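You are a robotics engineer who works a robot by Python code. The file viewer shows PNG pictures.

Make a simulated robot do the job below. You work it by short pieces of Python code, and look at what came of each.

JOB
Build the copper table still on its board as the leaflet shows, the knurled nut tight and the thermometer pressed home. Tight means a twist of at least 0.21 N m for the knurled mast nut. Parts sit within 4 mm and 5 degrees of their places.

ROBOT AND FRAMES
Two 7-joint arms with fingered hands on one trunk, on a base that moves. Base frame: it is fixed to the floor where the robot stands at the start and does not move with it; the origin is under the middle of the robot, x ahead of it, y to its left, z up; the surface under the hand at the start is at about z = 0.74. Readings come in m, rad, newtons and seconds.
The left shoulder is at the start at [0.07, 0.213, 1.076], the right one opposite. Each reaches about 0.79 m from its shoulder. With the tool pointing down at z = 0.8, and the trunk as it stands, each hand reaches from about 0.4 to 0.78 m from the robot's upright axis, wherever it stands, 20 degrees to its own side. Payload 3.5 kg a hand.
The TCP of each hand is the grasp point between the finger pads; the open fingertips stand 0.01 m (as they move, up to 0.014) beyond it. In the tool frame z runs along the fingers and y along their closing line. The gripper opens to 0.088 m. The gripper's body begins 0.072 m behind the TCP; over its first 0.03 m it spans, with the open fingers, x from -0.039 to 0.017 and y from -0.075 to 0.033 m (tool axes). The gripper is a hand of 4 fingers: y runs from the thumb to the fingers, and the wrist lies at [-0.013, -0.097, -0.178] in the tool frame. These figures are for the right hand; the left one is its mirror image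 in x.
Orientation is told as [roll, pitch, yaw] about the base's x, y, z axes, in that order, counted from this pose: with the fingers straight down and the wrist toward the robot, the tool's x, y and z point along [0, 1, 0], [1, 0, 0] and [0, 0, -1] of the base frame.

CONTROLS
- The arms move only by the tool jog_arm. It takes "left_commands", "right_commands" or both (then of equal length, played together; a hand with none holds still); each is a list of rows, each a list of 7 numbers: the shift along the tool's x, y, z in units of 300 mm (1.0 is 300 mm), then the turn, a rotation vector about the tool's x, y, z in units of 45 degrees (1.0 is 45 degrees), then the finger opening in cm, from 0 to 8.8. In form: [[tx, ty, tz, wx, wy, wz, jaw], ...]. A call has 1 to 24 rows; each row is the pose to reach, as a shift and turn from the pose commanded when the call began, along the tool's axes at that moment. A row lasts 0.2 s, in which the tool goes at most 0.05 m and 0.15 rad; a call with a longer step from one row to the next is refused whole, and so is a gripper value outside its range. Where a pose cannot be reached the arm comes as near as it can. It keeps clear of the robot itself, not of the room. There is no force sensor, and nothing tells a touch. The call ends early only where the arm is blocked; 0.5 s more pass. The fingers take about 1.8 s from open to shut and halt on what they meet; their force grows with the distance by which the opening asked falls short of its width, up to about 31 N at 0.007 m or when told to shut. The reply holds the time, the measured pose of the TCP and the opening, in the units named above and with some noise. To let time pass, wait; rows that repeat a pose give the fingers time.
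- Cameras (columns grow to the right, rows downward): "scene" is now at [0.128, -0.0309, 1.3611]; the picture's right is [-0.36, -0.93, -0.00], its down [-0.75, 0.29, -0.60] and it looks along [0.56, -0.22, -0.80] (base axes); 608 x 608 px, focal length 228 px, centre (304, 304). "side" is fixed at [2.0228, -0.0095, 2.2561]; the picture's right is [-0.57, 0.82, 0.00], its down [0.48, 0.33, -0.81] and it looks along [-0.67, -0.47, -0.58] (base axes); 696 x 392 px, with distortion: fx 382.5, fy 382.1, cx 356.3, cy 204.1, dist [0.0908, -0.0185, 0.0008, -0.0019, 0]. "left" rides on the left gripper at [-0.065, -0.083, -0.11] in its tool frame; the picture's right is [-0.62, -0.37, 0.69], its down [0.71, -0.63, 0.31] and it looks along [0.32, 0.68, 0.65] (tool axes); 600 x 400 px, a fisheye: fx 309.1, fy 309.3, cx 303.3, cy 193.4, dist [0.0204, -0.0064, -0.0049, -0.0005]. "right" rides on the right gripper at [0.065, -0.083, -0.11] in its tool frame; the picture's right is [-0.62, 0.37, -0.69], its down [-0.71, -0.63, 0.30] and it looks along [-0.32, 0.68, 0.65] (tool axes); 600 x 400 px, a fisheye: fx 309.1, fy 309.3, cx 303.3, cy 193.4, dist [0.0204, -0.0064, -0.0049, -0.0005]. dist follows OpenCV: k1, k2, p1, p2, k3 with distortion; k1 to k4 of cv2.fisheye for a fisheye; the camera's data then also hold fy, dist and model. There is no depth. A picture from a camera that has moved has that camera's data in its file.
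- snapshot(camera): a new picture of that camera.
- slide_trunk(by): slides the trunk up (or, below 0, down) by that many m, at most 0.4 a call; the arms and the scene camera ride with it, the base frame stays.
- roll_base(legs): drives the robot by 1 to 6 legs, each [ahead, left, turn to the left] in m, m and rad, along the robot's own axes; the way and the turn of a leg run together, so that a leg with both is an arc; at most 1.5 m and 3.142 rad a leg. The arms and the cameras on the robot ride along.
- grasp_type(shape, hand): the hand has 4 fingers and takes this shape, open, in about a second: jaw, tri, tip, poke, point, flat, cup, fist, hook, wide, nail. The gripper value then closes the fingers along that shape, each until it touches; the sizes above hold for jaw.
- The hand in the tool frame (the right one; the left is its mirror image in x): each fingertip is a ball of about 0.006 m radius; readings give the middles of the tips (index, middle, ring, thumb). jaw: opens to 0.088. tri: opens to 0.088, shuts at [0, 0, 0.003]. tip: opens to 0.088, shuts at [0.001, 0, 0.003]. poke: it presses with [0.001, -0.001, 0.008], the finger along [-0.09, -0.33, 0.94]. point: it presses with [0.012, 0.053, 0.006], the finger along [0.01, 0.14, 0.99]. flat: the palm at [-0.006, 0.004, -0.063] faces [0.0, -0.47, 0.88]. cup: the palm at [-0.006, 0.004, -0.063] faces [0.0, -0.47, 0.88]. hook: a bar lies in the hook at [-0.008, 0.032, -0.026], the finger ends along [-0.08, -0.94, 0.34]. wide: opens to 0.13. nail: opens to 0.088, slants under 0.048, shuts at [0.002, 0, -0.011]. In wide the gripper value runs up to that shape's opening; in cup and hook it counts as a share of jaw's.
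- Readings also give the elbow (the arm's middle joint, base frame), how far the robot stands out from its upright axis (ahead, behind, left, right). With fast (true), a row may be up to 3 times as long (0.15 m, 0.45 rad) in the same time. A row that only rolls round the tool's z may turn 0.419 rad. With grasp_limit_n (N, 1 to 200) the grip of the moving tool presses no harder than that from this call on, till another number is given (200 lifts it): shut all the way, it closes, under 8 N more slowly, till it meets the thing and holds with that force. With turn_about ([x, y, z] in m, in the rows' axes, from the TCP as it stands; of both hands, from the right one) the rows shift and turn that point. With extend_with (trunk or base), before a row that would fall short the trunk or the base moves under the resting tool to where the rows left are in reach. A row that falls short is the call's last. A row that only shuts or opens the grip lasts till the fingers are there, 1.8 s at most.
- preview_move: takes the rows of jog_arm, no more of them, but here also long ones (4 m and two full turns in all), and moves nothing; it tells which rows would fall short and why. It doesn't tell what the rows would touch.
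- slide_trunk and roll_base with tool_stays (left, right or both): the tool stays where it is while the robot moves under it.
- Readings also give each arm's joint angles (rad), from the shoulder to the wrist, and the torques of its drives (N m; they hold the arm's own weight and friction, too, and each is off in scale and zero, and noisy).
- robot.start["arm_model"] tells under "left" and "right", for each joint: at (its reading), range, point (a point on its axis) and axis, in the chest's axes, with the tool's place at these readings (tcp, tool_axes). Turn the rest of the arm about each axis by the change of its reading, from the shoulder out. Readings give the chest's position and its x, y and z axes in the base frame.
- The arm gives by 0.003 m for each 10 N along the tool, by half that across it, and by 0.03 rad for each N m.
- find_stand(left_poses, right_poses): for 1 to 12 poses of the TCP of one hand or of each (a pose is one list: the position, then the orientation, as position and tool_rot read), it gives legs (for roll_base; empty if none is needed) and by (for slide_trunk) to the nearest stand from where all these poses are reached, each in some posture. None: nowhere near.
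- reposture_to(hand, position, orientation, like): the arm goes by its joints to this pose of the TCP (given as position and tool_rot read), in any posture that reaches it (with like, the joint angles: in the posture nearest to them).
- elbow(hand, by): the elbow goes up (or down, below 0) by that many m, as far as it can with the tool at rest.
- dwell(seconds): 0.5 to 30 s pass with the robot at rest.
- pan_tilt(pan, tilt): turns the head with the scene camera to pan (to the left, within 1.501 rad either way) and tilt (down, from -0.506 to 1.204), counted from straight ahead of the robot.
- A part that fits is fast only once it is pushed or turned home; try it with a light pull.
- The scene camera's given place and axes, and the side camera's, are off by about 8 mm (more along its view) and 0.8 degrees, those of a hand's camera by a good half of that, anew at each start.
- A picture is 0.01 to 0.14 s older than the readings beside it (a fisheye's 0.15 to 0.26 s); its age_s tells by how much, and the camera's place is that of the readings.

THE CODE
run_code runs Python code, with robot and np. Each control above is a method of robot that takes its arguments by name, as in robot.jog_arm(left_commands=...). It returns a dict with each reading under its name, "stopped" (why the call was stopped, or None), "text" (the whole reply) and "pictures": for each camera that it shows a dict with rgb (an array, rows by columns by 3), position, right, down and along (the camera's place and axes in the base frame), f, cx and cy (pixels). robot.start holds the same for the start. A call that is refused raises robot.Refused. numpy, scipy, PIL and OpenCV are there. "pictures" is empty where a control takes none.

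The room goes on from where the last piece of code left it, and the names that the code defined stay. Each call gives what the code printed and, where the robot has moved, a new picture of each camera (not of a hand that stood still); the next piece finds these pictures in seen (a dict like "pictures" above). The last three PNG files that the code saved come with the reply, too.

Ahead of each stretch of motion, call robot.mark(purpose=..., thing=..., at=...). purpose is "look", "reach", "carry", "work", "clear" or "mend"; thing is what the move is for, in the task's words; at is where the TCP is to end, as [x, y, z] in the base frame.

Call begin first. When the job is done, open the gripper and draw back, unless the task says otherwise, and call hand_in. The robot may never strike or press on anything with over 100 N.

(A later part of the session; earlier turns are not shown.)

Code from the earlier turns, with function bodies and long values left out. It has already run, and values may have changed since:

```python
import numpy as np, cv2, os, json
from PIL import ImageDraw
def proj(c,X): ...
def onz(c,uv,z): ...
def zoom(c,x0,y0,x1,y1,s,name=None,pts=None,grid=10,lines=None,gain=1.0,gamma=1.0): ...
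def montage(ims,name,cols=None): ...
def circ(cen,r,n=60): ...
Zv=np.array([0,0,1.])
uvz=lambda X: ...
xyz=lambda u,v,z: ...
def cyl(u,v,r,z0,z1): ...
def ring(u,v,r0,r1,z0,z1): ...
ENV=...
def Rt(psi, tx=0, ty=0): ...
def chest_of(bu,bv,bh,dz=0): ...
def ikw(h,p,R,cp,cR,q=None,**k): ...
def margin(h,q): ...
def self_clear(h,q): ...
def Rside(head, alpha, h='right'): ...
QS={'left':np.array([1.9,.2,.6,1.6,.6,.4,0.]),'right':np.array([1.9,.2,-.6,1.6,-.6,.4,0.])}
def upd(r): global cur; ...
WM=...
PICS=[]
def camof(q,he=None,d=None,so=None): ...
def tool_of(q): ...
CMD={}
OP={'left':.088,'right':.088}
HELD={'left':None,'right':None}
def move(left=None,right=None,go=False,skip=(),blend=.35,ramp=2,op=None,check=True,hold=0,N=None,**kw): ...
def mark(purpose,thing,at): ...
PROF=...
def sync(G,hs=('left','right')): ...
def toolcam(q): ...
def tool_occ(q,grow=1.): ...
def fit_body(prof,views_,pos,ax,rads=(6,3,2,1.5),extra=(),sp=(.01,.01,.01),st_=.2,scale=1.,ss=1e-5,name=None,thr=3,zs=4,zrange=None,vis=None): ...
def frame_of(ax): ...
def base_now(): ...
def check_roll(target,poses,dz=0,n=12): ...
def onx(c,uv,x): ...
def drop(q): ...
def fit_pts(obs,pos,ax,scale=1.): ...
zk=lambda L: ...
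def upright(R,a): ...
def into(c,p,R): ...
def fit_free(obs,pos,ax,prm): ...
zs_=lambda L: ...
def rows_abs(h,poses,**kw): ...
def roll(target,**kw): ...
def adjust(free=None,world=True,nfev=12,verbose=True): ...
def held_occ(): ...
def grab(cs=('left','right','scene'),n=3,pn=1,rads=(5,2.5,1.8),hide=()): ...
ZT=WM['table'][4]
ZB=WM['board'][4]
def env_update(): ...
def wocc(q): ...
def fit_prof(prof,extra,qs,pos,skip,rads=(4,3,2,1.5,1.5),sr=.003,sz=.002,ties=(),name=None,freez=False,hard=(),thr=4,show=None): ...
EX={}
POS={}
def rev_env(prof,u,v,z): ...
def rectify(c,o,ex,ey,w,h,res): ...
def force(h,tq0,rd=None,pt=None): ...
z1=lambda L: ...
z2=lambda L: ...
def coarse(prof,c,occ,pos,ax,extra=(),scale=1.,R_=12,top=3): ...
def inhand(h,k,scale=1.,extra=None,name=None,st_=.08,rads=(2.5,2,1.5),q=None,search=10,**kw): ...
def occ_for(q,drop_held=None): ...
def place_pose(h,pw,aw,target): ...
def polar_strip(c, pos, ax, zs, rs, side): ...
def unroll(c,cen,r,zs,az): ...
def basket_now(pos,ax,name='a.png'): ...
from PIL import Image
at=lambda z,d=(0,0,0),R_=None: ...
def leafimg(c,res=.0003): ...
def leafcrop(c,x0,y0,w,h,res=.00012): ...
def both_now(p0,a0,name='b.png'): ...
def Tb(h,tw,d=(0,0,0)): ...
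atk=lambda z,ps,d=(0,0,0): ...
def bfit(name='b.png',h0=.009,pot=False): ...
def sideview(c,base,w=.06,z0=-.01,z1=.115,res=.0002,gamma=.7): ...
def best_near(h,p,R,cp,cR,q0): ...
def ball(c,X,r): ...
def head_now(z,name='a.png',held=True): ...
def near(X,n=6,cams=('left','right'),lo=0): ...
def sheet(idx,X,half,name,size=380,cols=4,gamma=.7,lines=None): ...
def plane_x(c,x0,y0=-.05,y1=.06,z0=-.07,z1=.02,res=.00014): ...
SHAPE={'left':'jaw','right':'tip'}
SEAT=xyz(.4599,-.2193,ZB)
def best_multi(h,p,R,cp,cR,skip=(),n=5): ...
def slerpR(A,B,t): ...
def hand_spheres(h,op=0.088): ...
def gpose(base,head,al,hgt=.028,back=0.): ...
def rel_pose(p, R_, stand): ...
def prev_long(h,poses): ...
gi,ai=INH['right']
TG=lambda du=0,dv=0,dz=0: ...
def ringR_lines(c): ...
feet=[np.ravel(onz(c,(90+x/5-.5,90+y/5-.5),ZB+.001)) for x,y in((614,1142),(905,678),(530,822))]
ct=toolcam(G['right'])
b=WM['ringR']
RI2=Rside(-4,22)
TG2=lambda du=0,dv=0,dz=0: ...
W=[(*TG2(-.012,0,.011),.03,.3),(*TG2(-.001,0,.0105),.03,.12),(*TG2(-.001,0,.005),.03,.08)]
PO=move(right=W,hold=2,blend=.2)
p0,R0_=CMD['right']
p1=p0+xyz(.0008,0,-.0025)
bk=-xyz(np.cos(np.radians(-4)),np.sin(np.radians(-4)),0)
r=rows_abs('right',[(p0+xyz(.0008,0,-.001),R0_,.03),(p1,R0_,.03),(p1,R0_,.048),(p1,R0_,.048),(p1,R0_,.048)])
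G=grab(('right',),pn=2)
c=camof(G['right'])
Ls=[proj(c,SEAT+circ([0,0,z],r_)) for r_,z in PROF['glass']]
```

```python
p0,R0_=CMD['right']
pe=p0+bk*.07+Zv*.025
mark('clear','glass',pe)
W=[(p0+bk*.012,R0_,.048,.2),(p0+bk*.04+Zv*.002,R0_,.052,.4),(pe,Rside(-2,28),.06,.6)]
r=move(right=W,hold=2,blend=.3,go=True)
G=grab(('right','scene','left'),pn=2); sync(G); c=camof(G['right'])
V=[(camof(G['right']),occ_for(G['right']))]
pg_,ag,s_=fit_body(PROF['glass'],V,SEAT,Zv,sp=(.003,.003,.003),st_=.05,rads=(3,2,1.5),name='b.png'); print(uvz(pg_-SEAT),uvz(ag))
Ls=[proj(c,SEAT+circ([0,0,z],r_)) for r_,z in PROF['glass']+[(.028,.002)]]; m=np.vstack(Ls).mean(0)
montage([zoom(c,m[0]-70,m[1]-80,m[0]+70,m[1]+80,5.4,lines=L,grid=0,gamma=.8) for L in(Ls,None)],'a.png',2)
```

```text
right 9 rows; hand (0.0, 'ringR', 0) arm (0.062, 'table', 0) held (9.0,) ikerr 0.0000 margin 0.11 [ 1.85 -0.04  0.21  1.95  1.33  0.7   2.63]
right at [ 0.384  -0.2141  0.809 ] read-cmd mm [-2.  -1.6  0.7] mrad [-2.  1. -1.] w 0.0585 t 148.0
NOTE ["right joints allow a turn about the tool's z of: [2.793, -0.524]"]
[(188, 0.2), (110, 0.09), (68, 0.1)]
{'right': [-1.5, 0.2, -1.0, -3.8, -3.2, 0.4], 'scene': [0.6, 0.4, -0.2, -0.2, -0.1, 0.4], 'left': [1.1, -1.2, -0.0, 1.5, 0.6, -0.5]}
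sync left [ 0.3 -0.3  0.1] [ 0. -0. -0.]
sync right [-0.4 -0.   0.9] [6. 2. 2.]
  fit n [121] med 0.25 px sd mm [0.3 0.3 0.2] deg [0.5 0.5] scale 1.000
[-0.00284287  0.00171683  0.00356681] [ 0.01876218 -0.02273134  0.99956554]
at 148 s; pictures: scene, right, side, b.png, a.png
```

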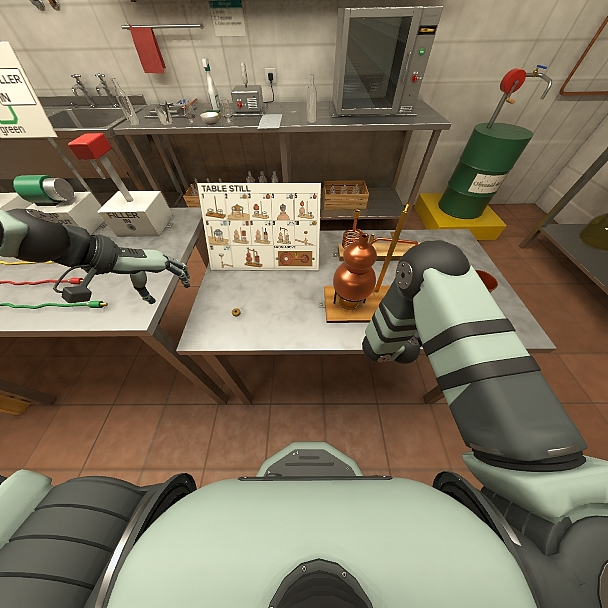

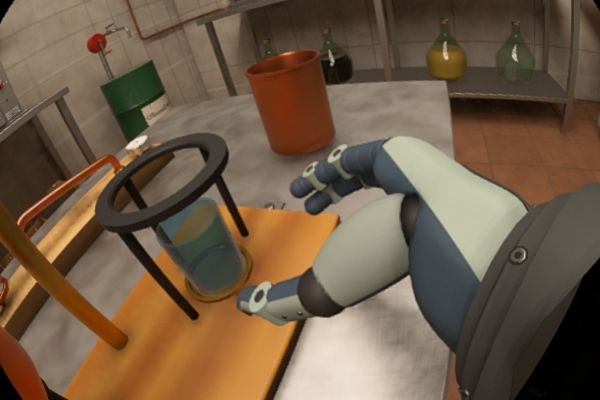

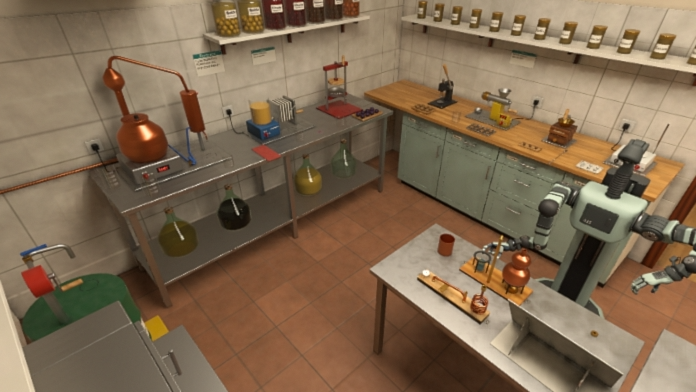

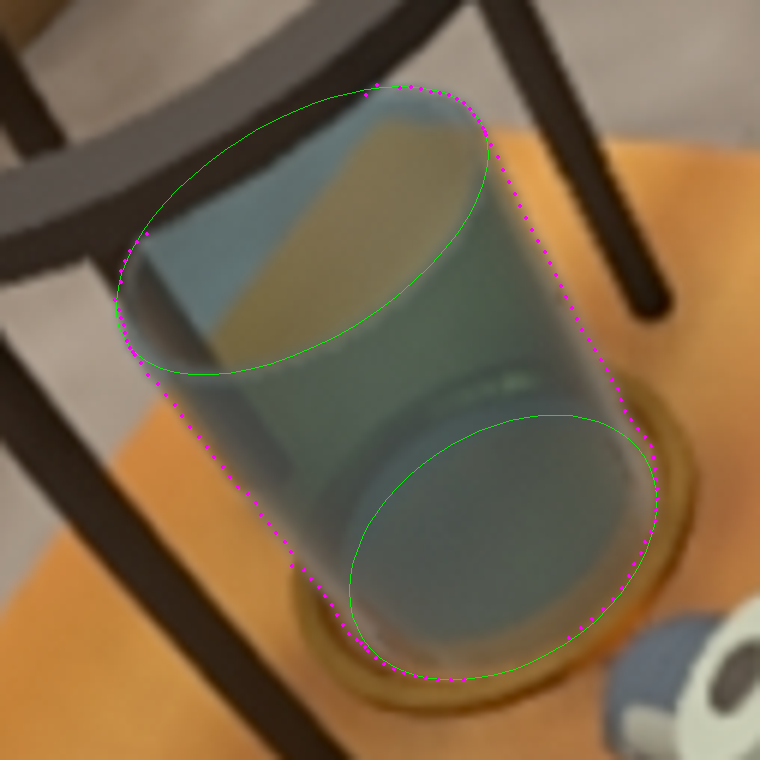

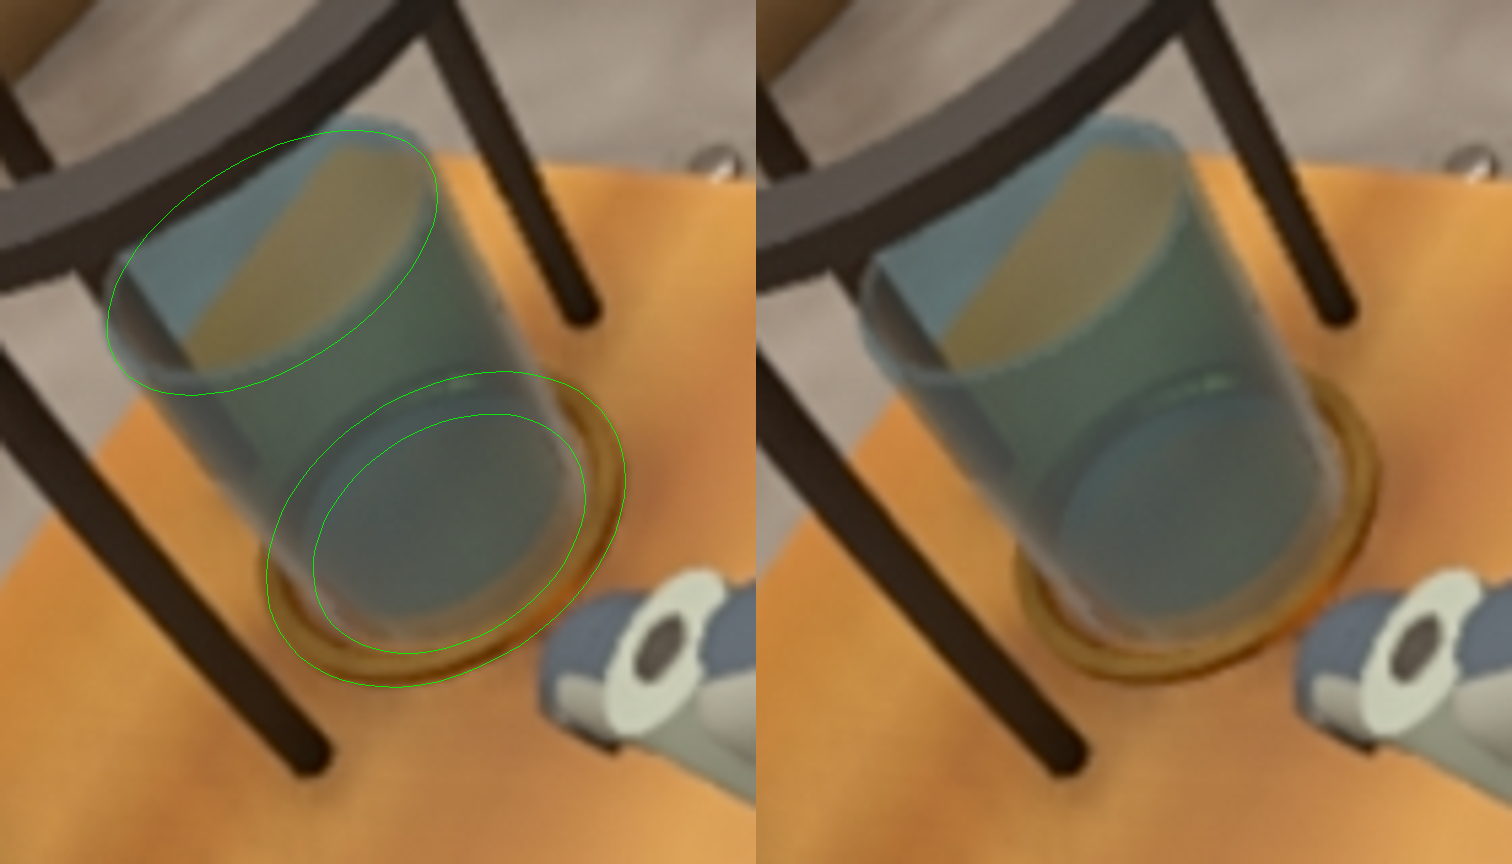

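```python
print([(i,PICS[i]['cam']) for i in range(len(PICS)-8,len(PICS))])
qa=PICS[-4]; qb=G['right']
def ringocc():
    S=[np.r_[SEAT+xyz(.039*np.cos(t),.039*np.sin(t),.093),.0075] for t in np.linspace(0,2*np.pi,60)]
    for x,y in[(-.002,.0395),(-.002,-.04)]: S+=[np.r_[SEAT+xyz(x,y,z),.004] for z in np.arange(0,.09,.003)]
    return np.array(S)
def ownocc(q):
    p,R_=tool_of(q); S=tool_occ(q,1.15); return np.c_[p+S[:,:3]@R_.T,S[:,3]]
V=[(camof(q),np.r_[ownocc(q),ringocc()]) for q in(qa,qb)]
for sc in(1e-5,.03):
    pg_,ag,s_=fit_body(PROF['glass'],V,SEAT+Zv*.001,Zv,sp=(.004,.004,.004),st_=.08,rads=(3,2,1.5),name='b.png',ss=sc); print(np.round(uvz(pg_-SEAT)*1000,1),np.round(uvz(ag),3))
# rectified on the rim plane and the base plane
ims=[]
for q in(qa,qb):
  for z in(.0547,0.0):
    im=rectify(camof(q),SEAT+xyz(.035,.035,z),xyz(0,-1,0),xyz(-1,0,0),.07,.07,.000175); im=Image.fromarray(((np.array(im)/255.)**.7*255).astype(np.uint8)); d=ImageDraw.Draw(im,'RGBA'); r_=(.0229 if z else .0213)/.000175
    d.ellipse([200-r_,200-r_,200+r_,200+r_],outline=(0,255,255,160)); ims.append(im)
montage(ims,'a.png',4)
```

```text
[(97, 'right'), (98, 'left'), (99, 'scene'), (100, 'right'), (101, 'right'), (102, 'right'), (103, 'scene'), (104, 'left')]
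  fit n [71, 106] med 0.23 px sd mm [0.2 0.2 0.1] deg [0.3 0.3] scale 1.000
[-3.   1.7  3.6] [ 0.012 -0.016  1.   ]
  fit n [71, 107] med 0.25 px sd mm [0.3 0.3 0.3] deg [0.3 0.3] scale 1.003
[-2.7  1.5  3.2] [ 0.008 -0.014  1.   ]
at 148 s; pictures: b.png, a.png
```

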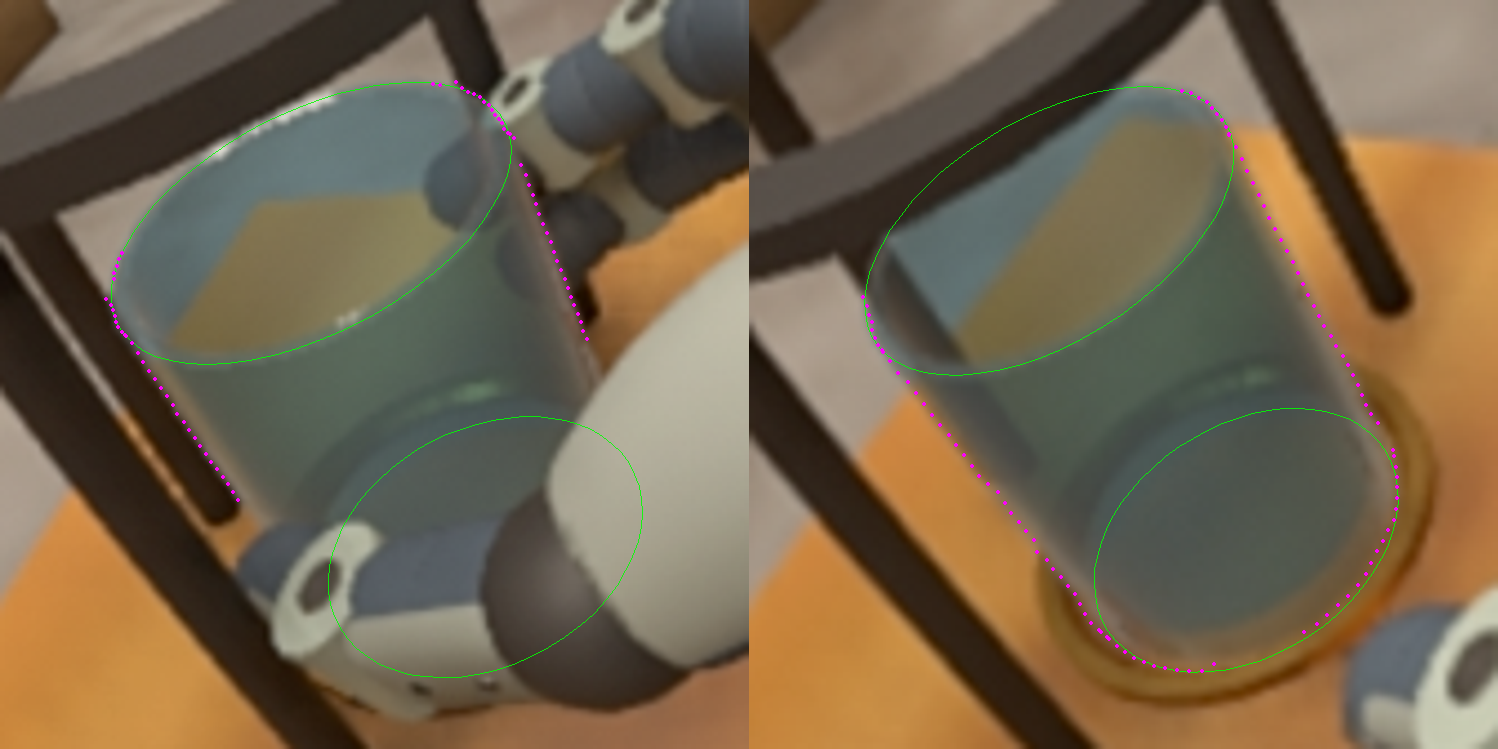

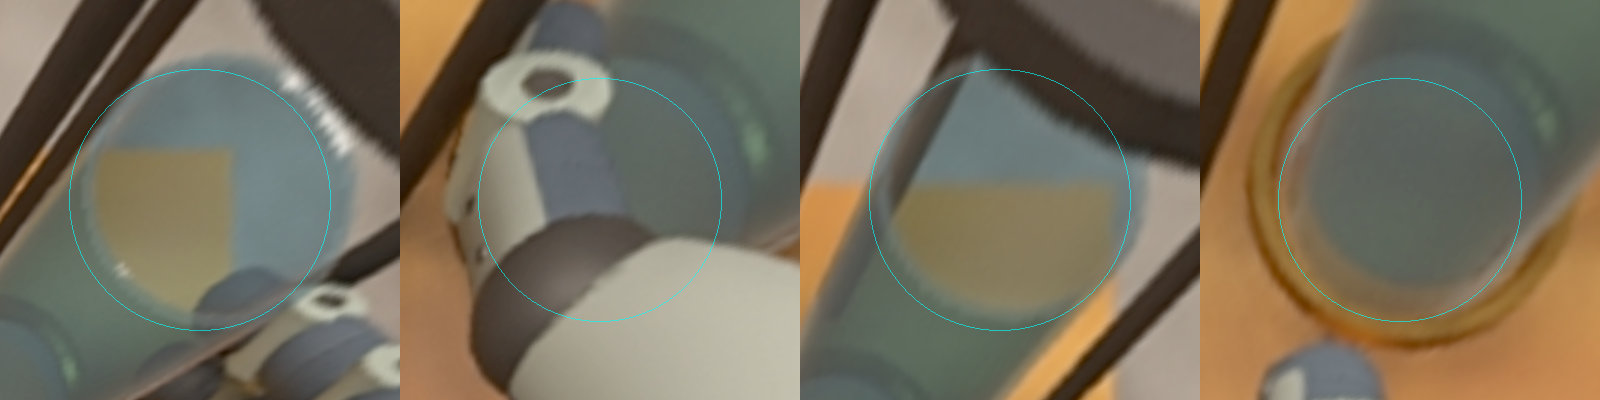

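```python
montage([sideview(camof(PICS[i]),POS['cooler'],w=.055,z0=-.025,z1=.125,res=.00021) for i in(97,100,102)],'b.png',3)
pr=[(.036,0),(.0425,.006),(.0425,.1),(.043,.107)]
POS['cooler'],PROF['cooler'],EX['cooler']=fit_prof(pr,[(.04,.107)],[PICS[i] for i in(97,100,101,102,2,6,4,26,75)],POS['cooler'],('cooler','glass'),ties=((3,4,1),),name='a.png',show=6,rads=(3,2,1.5,1.2))
```

```text
pos [ 0.4726 -0.4333  0.7401] n [250, 211, 214, 240, 177, 95, 128, 113, 102] med 0.19
[[0.0317, 0.0], [0.0417, 0.0054], [0.0415, 0.0996], [0.0398, 0.1061], [0.0401, 0.106]]
at 148 s; pictures: b.png, a.png
```

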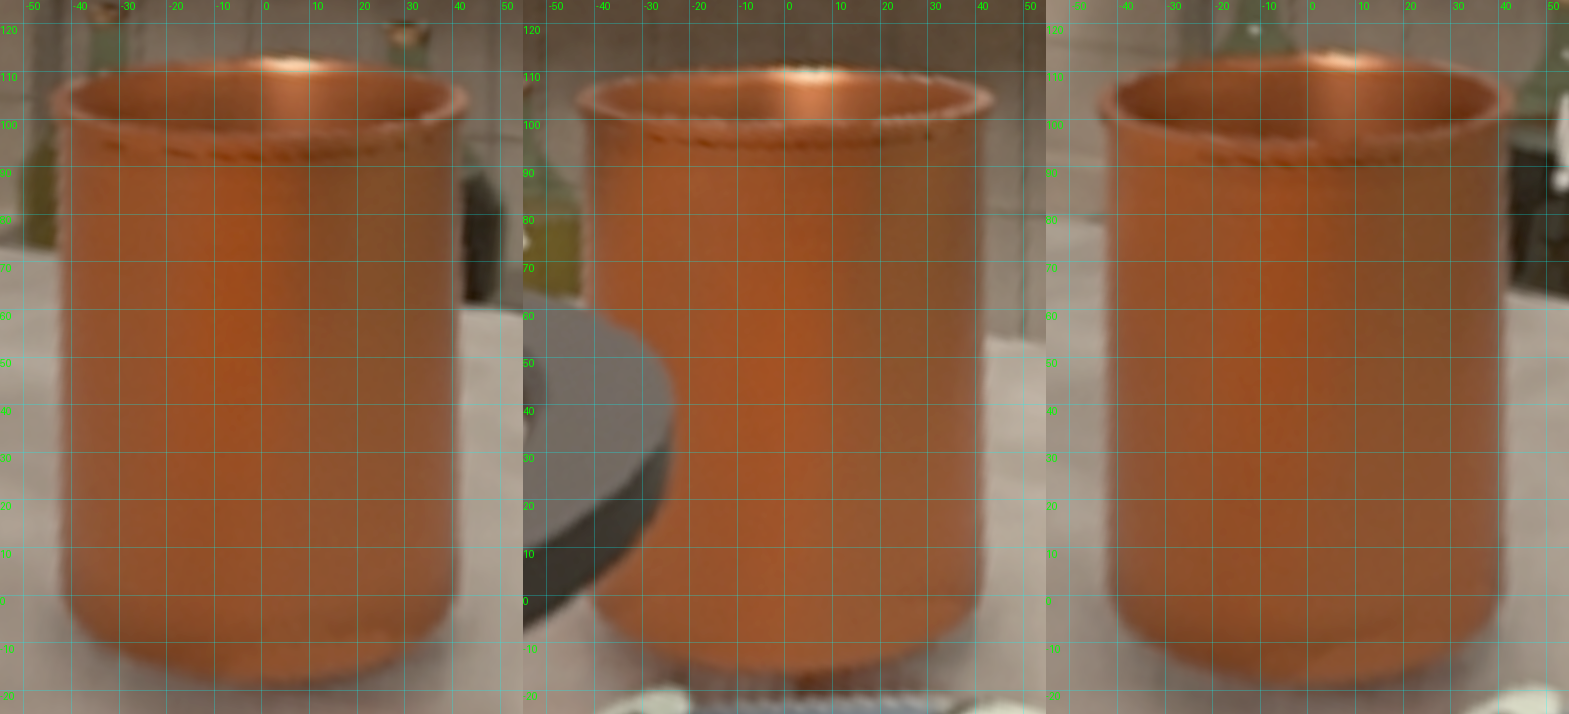

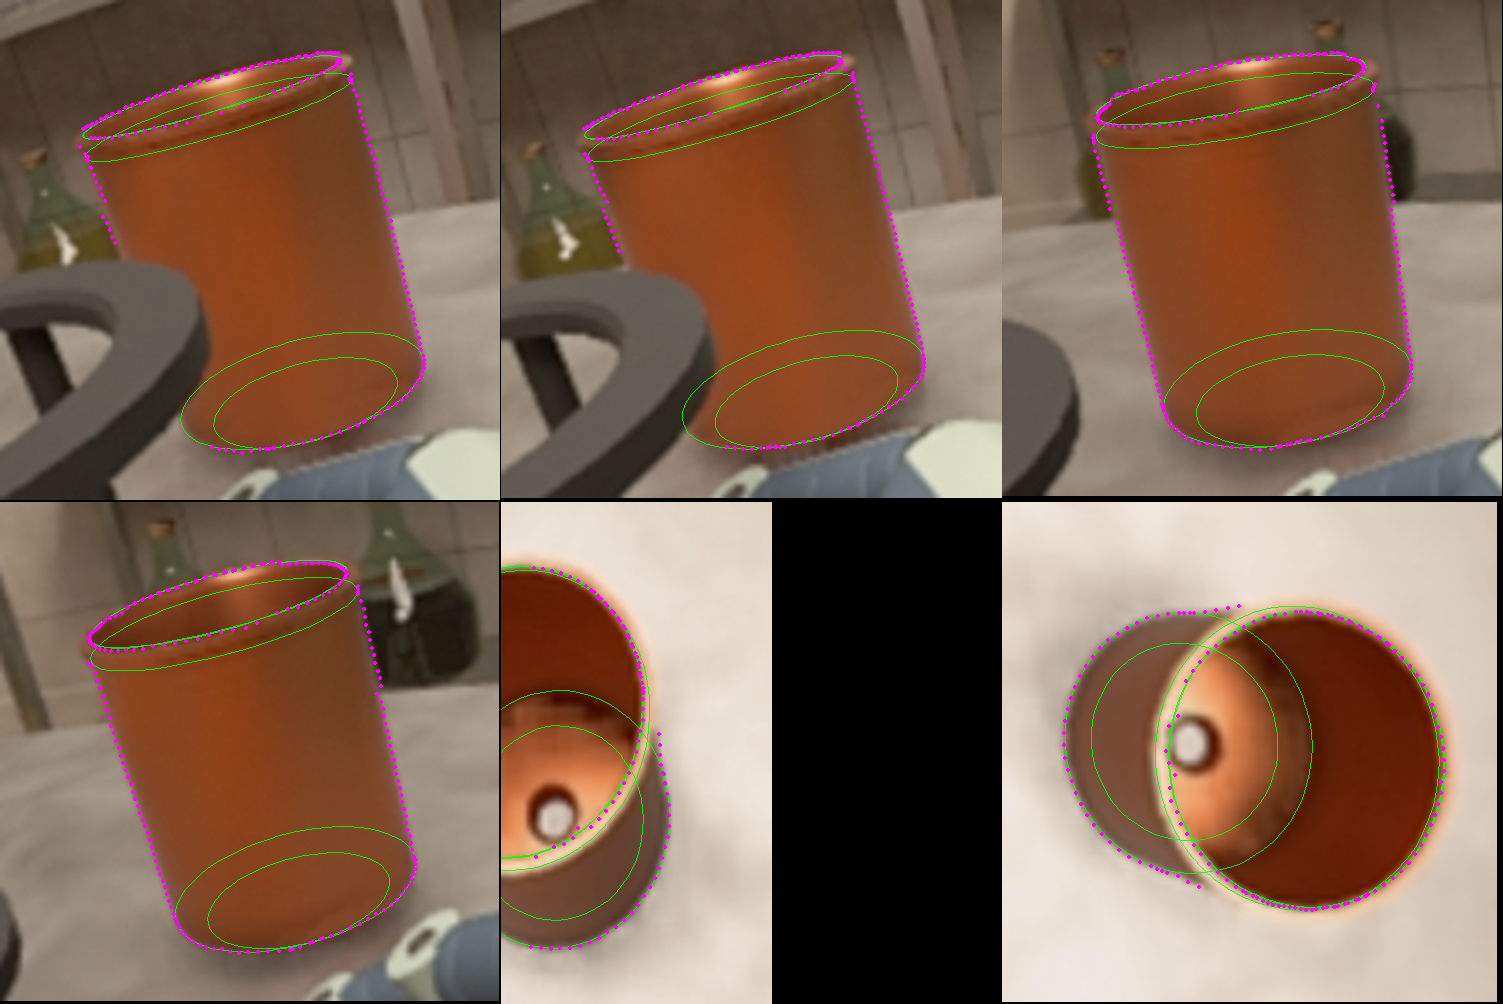

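```python
PROF['cooler']=[(.032,0),(.032,.004),(.0417,.0054),(.0417,.102),(.0436,.103),(.0436,.105),(.042,.1062)]; EX['cooler']=[(.04,.106)]
ENV['cooler']=[cyl(.4726,-.4333,.0417,ZT,ZT+.102),cyl(.4726,-.4333,.0436,ZT+.102,ZT+.1062)]; ENV['glass']=[cyl(.4599,-.2193,.023,ZB,ZB+.056)]
print([(i,PICS[i]['cam']) for i in range(88,97)])
sheet((89,92,94,31,27,24,36,34,21,23,25,5),xyz(.7209,-.0703,.85),.11,'a.png',size=380)
def planeview(c,u,v0,v1,z0,z1,res,gamma=.7,step=.01):
    im=rectify(c,xyz(u,v0,z1),xyz(0,-1,0),-Zv,v0-v1,z1-z0,res); im=Image.fromarray(((np.array(im)/255.)**gamma*255).astype(np.uint8)); dr=ImageDraw.Draw(im,'RGBA')
    for v in np.arange(np.floor(v0/step)*step,v1,-step): dr.line([(v0-v)/res,0,(v0-v)/res,im.size[1]],fill=(0,255,255,50)); dr.text(((v0-v)/res+2,0),'%d'%round(v*1000),fill=(0,255,0))
    for z in np.arange(np.ceil(z0/step)*step,z1,step): dr.line([0,(z1-z)/res,im.size[0],(z1-z)/res],fill=(0,255,255,50)); dr.text((0,(z1-z)/res),'%d'%round(z*1000),fill=(0,255,0))
    return im
montage([planeview(camof(PICS[i]),.7203,-.03,-.41,.75,.86,.00024) for i in(92,89,21)],'b.png',1)
```

```text
[(88, 'left'), (89, 'right'), (90, 'left'), (91, 'scene'), (92, 'right'), (93, 'scene'), (94, 'right'), (95, 'left'), (96, 'scene')]
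at 148 s; pictures: a.png, b.png
```

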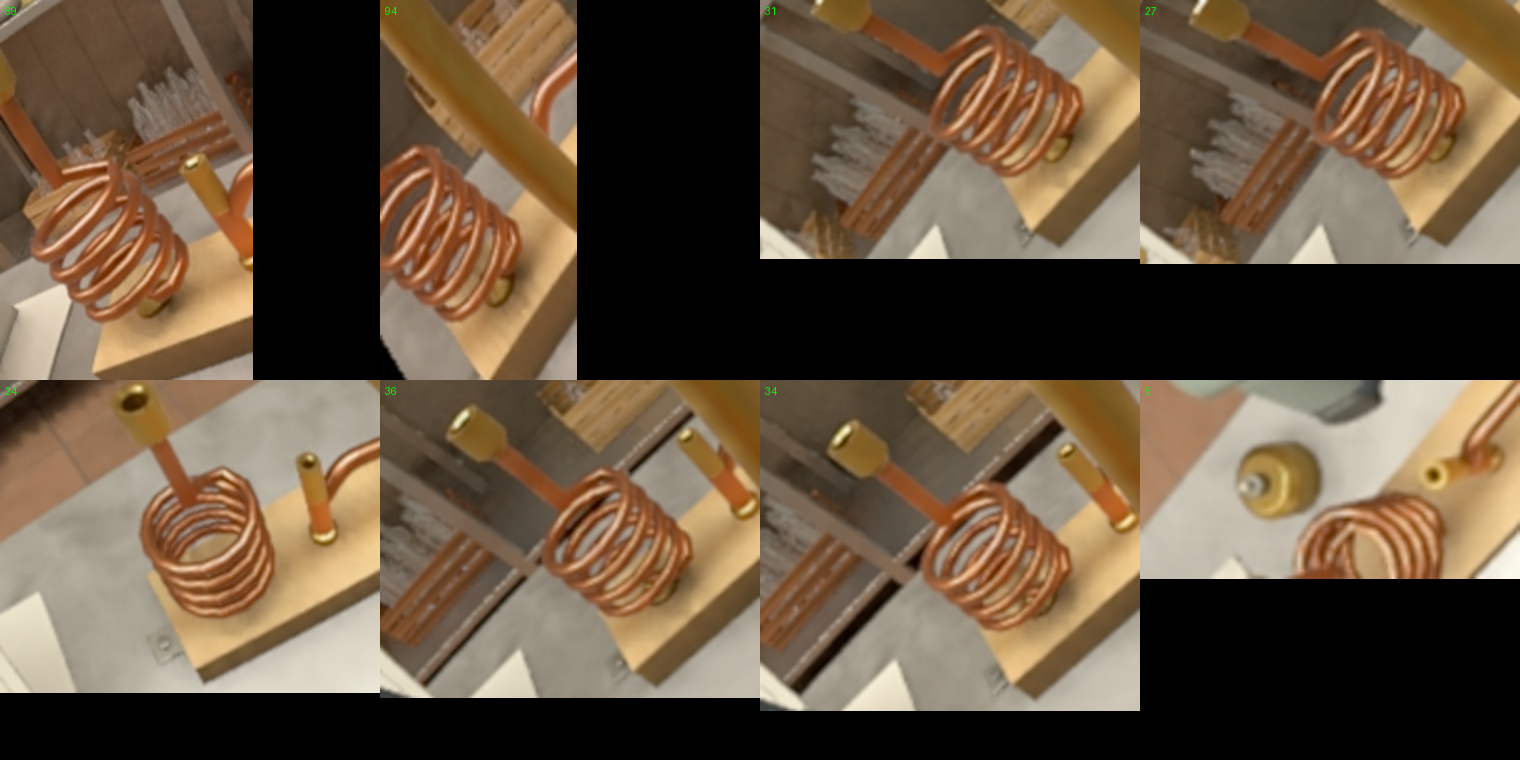

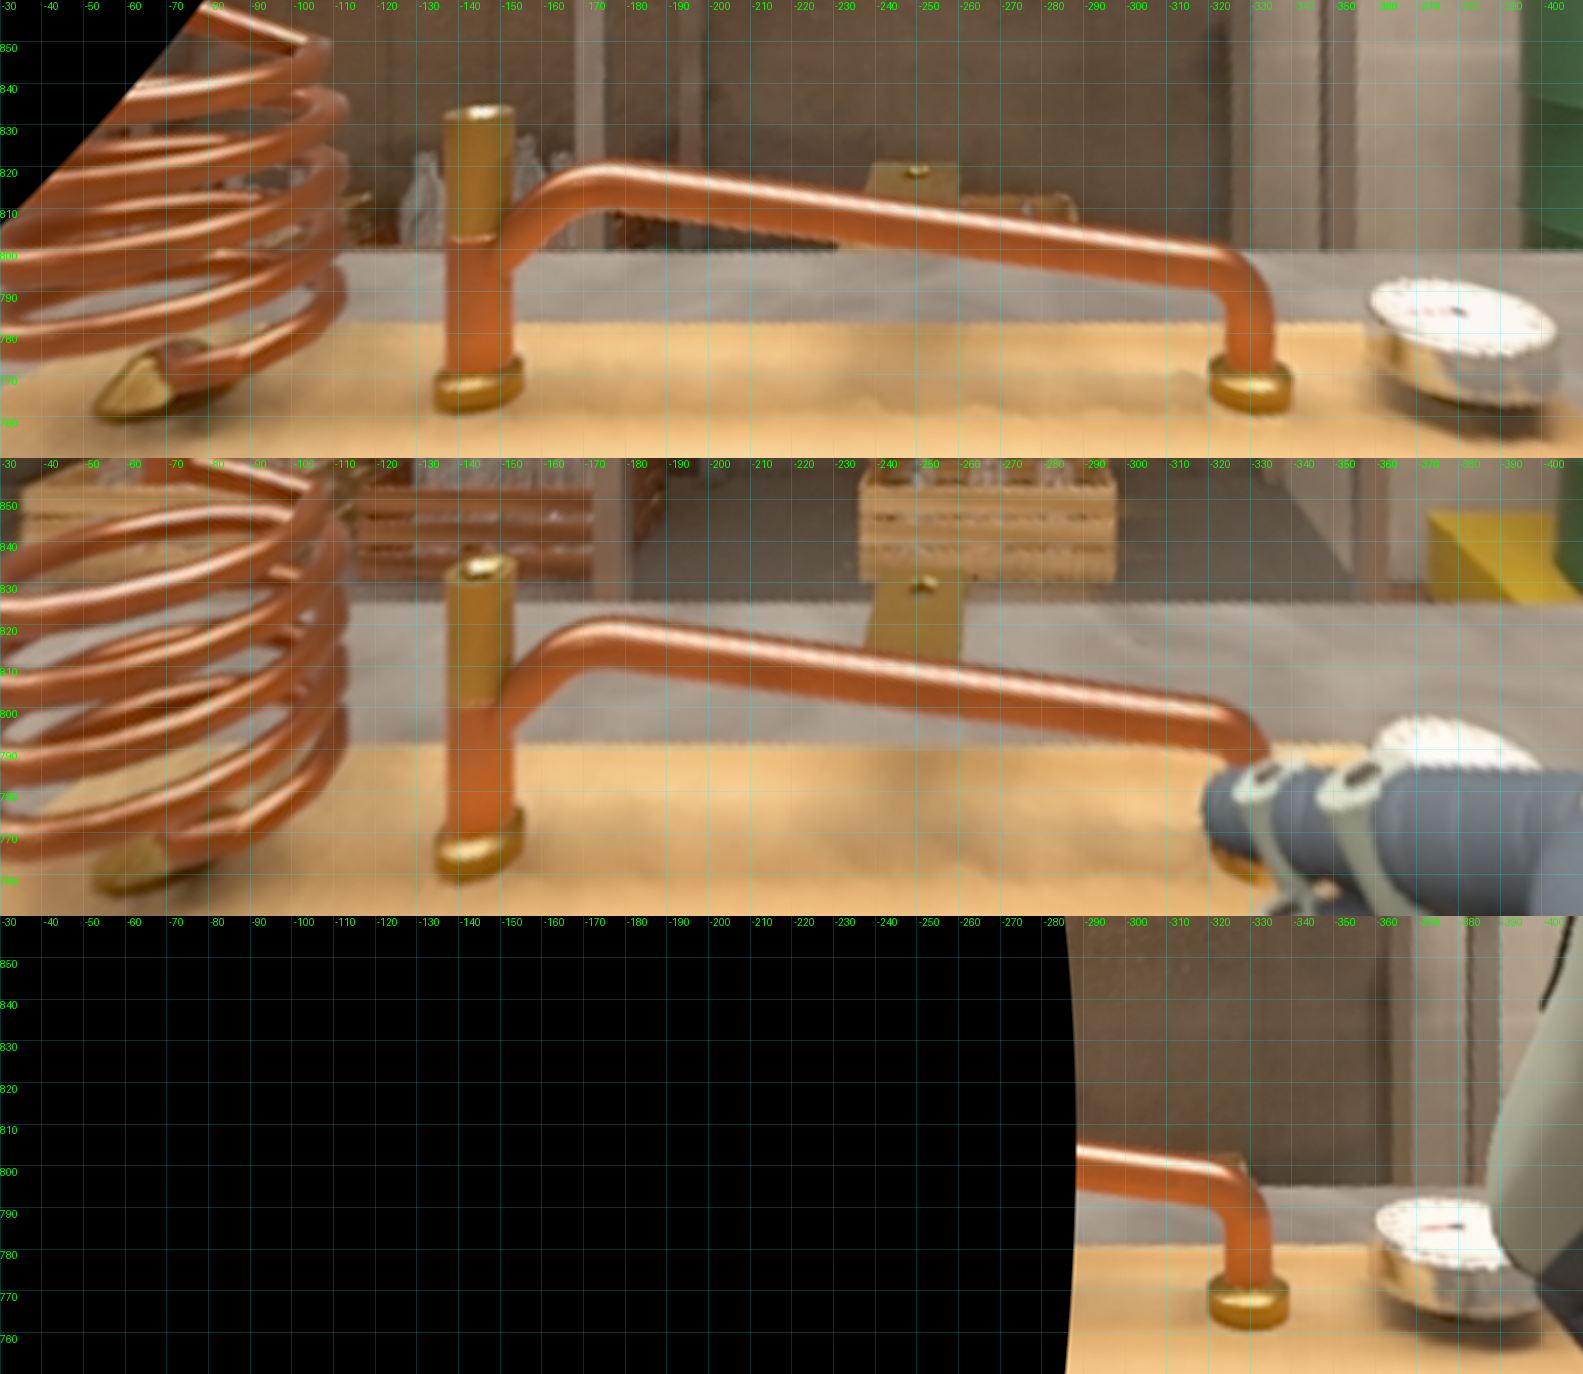

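```python
TASK={'right':[('cool',(.4726,-.4333,.84),(-10,10,20)),('coolP',(.46,-.219,.96),(10,25,40)),('coil',(.721,-.07,.925),(20,35,50)),('coilUp',(.72,-.07,.97),(20,35,50)),('coilP',(.46,-.219,1.145),(20,35,50)),('pipe',(.72,-.235,.808),(0,)),('pipeP',(.46,-.125,1.10),(0,)),('th',(.72,-.379,.78),(0,20,40)),('thP',(.46,-.034,1.15),(0,20,40)),('nutP',(.508,-.136,1.075),(-30,0,30,60,90))],
 'left':[('coil',(.721,-.07,.925),(-40,-20,0)),('coilP',(.46,-.219,1.145),(-60,-40,-20,0)),('pipe',(.72,-.225,.808),(0,)),('pipeP',(.46,-.115,1.10),(0,)),('nut',(.424,.34,.75),(0,30)),('nutP',(.508,-.136,1.075),(-120,-90,-60,-30,0,30))]}
def mscore(h,p,R,cp,cR):
    b=None
    for q0 in(np.array([2.4,0,1.,1.6,.7,0,0]),QS[h],np.array([2.,.8,.7,1.4,.6,0,-.8])):
        q,e=ikw(h,p,R,cp,cR,q0,it=40)
        if e<.001:
            m=min(margin(h,q),self_clear(h,q)*6); b=m if b is None else max(b,m)
            if b>.3: break
    return b
for stand in((.02,-.17,0,0),(.07,-.17,0,0),(.07,-.12,0,0),(.07,-.12,0,.08),(.04,-.08,0,0)):
    cp,cR_=chest_of(*stand); print(stand)
    for h in TASK: print('  ',h,'; '.join(n+' '+'/'.join('--' if m is None else '%.2f'%m for m in [mscore(h,xyz(*p),Rt(ps),cp,cR_) for ps in pss]) for n,p,pss in TASK[h]))
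```

```text
(0.02, -0.17, 0, 0)
   right cool 0.24/0.31/0.35; coolP 0.33/0.32/0.35; coil --/--/--; coilUp --/--/--; coilP 0.27/0.32/0.37; pipe 0.34; pipeP 0.27; th 0.62/0.68/0.51; thP --/0.19/0.33; nutP 0.06/0.35/0.43/0.48/0.55
   left coil 0.51/0.48/0.38; coilP 0.35/0.31/0.32/0.18; pipe --; pipeP 0.24; nut 0.59/0.63; nutP 0.57/0.49/0.44/0.39/0.33/0.25
(0.07, -0.17, 0, 0)
   right cool --/--/0.15; coolP 0.15/0.14/0.18; coil 0.04/0.12/0.13; coilUp 0.02/0.10/0.11; coilP 0.23/0.25/0.34; pipe 0.40; pipeP 0.12; th 0.74/0.81/0.83; thP -0.17/0.07/0.31; nutP 0.04/0.29/0.38/0.43/0.48
   left coil 0.65/0.61/0.50; coilP 0.32/0.36/0.21/0.02; pipe 0.07; pipeP 0.20; nut 0.62/0.48; nutP 0.58/0.43/0.39/0.35/0.30/0.20
(0.07, -0.12, 0, 0)
   right cool --/0.18/0.24; coolP --/--/--; coil 0.26/0.32/0.32; coilUp 0.24/0.30/0.30; coilP 0.20/0.26/0.33; pipe 0.53; pipeP 0.17; th 0.84/0.90/0.90; thP -0.05/0.17/0.32; nutP 0.17/0.27/0.36/0.40/0.44
   left coil 0.54/0.49/0.37; coilP 0.33/0.35/0.14/-0.09; pipe 0.03; pipeP 0.17; nut 0.46/0.34; nutP 0.55/0.47/0.42/0.37/0.29/0.07
(0.07, -0.12, 0, 0.08)
   right cool 0.23/0.30/0.33; coolP --/--/--; coil 0.27/0.32/0.32; coilUp 0.27/0.33/0.30; coilP 0.25/0.27/0.31; pipe 0.49; pipeP 0.24; th 0.78/0.84/0.75; thP 0.11/0.29/0.39; nutP 0.27/0.40/0.41/0.51/0.54
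   left coil 0.53/0.47/0.37; coilP 0.44/0.40/0.30/0.10; pipe --; pipeP 0.26; nut 0.53/0.47; nutP 0.60/0.57/0.53/0.48/0.41/0.17
(0.04, -0.08, 0, 0)
   right cool 0.30/0.38/0.44; coolP 0.14/0.18/0.24; coil 0.29/0.31/0.31; coilUp 0.25/0.30/0.29; coilP 0.22/0.23/0.30; pipe 0.57; pipeP 0.22; th 0.83/0.87/0.54; thP 0.12/0.29/0.37; nutP 0.23/0.31/0.36/0.40/0.45
   left coil 0.36/0.31/0.21; coilP 0.37/0.31/0.13/--; pipe --; pipeP 0.24; nut 0.42/0.34; nutP 0.46/0.54/0.47/0.42/0.31/0.02
at 148 s; pictures: none, as the robot has not moved
```

```python
HOME=(.025,-.17,0)
cp,a_=base_now(); sh=xyz(HOME[0],HOME[1],0)-np.r_[cp[:2],0]; print(uvz(sh))
Rc=Rt(20); gcool=np.array([-.004,0,.002])
pc=POS['cooler']+Zv*(.106+.055)-Rc@gcool-sh; print(uvz(pc))
p0,R0_=CMD['right']
W=[(p0+xyz(-.02,.01,.06),slerpR(R0_,Rc,.35),.07),(pc,Rc,.085)]
PO=move(right=W)
check_roll(HOME,{'right':(pc,Rc),'left':CMD['left']})
```

```text
[ 0.16675508 -0.27688432  0.        ]
[ 0.30447562 -0.15264845  0.90310364]
right 18 rows; hand (0.024, 'ringR', 3) arm (0.125, 'table', 0) held (9.0,) ikerr 0.0000 margin 0.19 [ 2.54 -0.14 -0.66  2.23 -0.88  0.11 -0.58]
preview: every row is in reach
right roll min [(0.048, 'cooler', 'hand', np.float64(0.91)), (0.048, 'cooler', 'hand', np.float64(1.0))] ends at [ 0.475 -0.426  0.903] ik 0.0
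left roll min [(0.098, 'head', 'hand', np.float64(1.0)), (0.12, 'head', 'hand', np.float64(0.91))] ends at [0.472 0.13  1.   ] ik 0.0
at 148 s; pictures: scene, side
```

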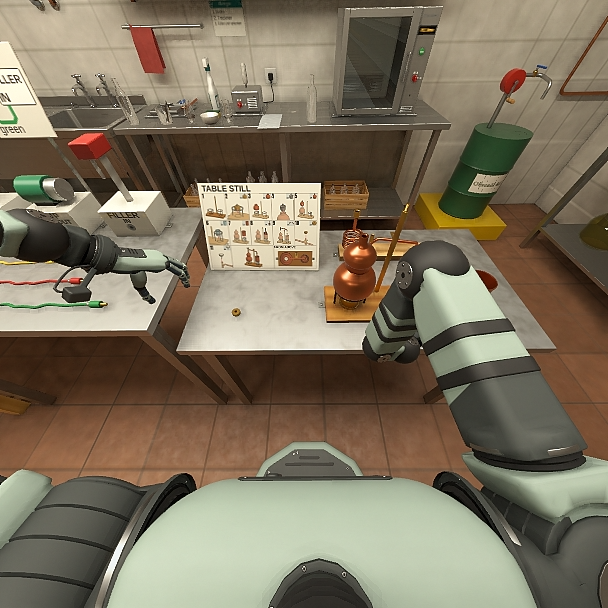

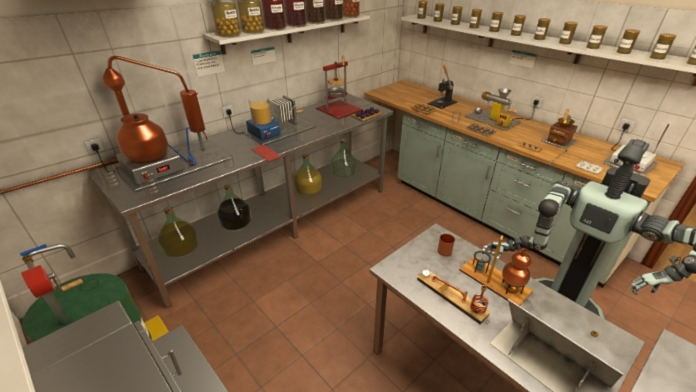

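```python
mark('reach','cooler',POS['cooler']+Zv*.096)
r=move(right=W,go=True); print(r['right_joint angles'])
check_roll(HOME,{'right':CMD['right'],'left':CMD['left']})
r=roll(HOME)
r=upd(robot.grasp_type(shape='wide',hand='right')); SHAPE['right']='wide'; OP['right']=r['right_gripper_width']; print(r['right_fingertips'],r['right_gripper_width'])
G=grab(('right','left','scene'),pn=3,rads=(7,4,2.5,1.8)); sync(G); print({h:np.round(uvz(CMD[h][0]),4) for h in CMD})
```

```text
right 18 rows; hand (0.024, 'ringR', 3) arm (0.125, 'table', 0) held (9.0,) ikerr 0.0000 margin 0.19 [ 2.54 -0.14 -0.66  2.23 -0.88  0.11 -0.58]
right at [ 0.3045 -0.1526  0.9031] read-cmd mm [-1.6  0.2 -2.3] mrad [-8. -3. -7.] w 0.0846 t 152.0
NOTE ["right joints allow a turn about the tool's z of: [0.175, -3.142]"]
[2.505, -0.206, -0.716, 2.244, -0.946, 0.138, -0.562]
right roll min [(0.048, 'cooler', 'hand', np.float64(0.91)), (0.048, 'cooler', 'hand', np.float64(1.0))] ends at [ 0.475 -0.426  0.903] ik 0.0
left roll min [(0.098, 'head', 'hand', np.float64(1.0)), (0.12, 'head', 'hand', np.float64(0.91))] ends at [0.472 0.13  1.   ] ik 0.0
base [ 0.0278 -0.1672  1.0754] 0.44 [-0.0095, -0.1706, -0.194] t 154.7 {'left': [0.473, 0.134, 1.001], 'right': [0.476, -0.422, 0.901]}
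[]
[[0.0048, 0.0691, -0.0101], [-0.0091, 0.0704, -0.0101], [-0.0224, 0.0633, -0.0087], [0.0005, -0.0702, -0.0125]] 0.127
[(100, 0.12), (81, 0.1), (263, 0.11)]
{'right': [0.9, 0.5, -0.8, 0.4, -0.8, -0.2], 'left': [-0.2, 0.8, -0.7, 0.2, 1.0, 0.9], 'scene': [0.0, 0.1, -0.1, 0.1, -0.3, 0.1]}
sync left [-1.2  1.6 -1. ] [ 1.  0. -2.]
sync right [ 0.9 -0.6  1.1] [1. 1. 4.]
{'left': array([0.4719, 0.1352, 1.0004]), 'right': array([ 0.4765, -0.4223,  0.9021])}
at 156 s; pictures: scene, right, left, side
```

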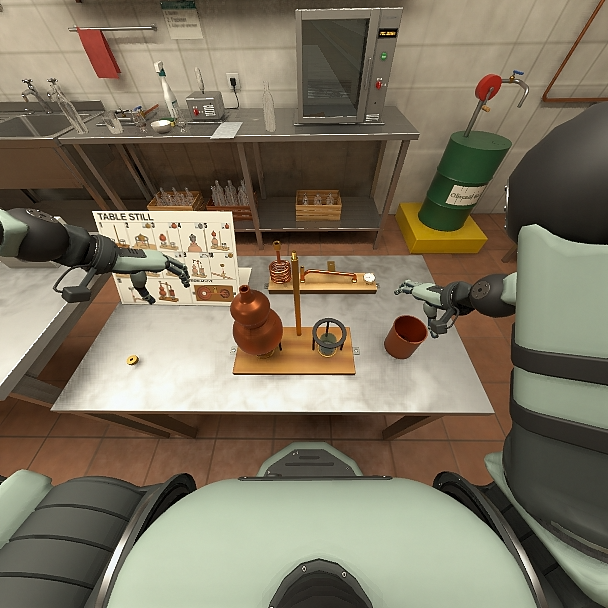

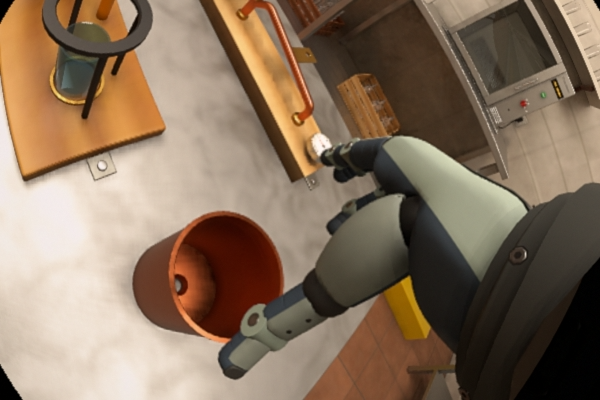

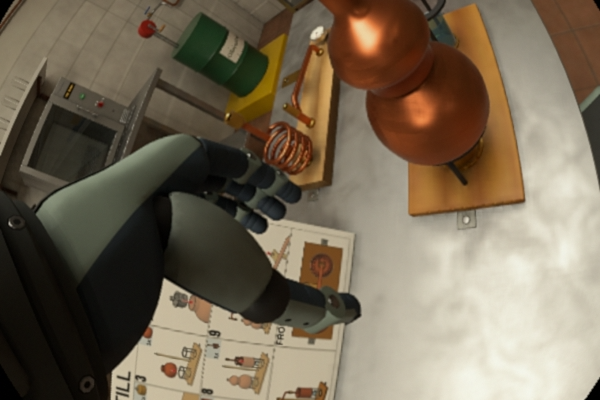

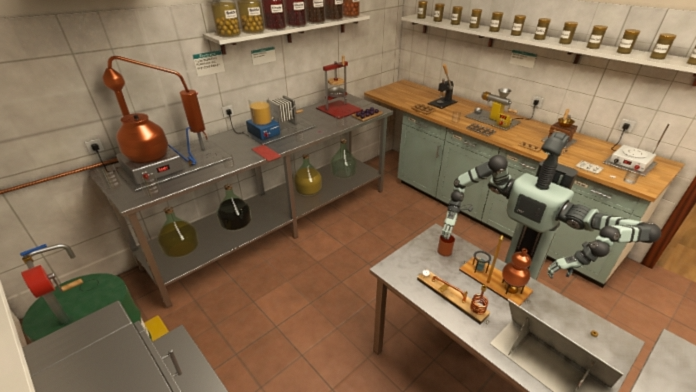

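```python
qc=G['right']
def ringocc():
    S=[np.r_[SEAT+xyz(.039*np.cos(t),.039*np.sin(t),.093),.0075] for t in np.linspace(0,2*np.pi,60)]
    for x,y in[(-.002,.0395),(-.002,-.04)]: S+=[np.r_[SEAT+xyz(x,y,z),.004] for z in np.arange(0,.09,.003)]
    return np.array(S)
V=[(camof(q),np.r_[ownocc(q),ringocc()]) for q in(qa,qb,qc)]
pg_,ag,s_=fit_body(PROF['glass'],V,SEAT+Zv*.001,Zv,sp=(.004,.004,.004),st_=.08,rads=(3,2,1.5),name='b.png',ss=.02); print(np.round(uvz(pg_-SEAT)*1000,1),np.round(uvz(ag),3))
c=camof(qc); Ls=[proj(c,SEAT+circ([0,0,z],r_)) for r_,z in PROF['glass']+[(.028,.002)]]; m=np.vstack(Ls).mean(0)
montage([zoom(c,m[0]-45,m[1]-55,m[0]+45,m[1]+55,8,lines=L,grid=0,gamma=.7) for L in(Ls,None)],'a.png',2)
pc_,ac,s_=fit_body(PROF['cooler'],[(camof(qc),ownocc(qc))],POS['cooler'],Zv,extra=EX['cooler'],sp=(.005,.005,.0003),st_=.002,name='c.png'); print(uvz(pc_))
```

```text
fit n [78, 105, 53] med 0.29 px sd mm [0.1 0.2 0.2] deg [0.3 0.2] scale 1.013
[-2.8  1.5  2. ] [ 0.025 -0.027  0.999]
  fit n [307] med 0.14 px sd mm [0.1 0.1 0.1] deg [0.1 0.1] scale 1.000
[ 0.47187416 -0.43335074  0.74079846]
at 156 s; pictures: b.png, a.png, c.png
```

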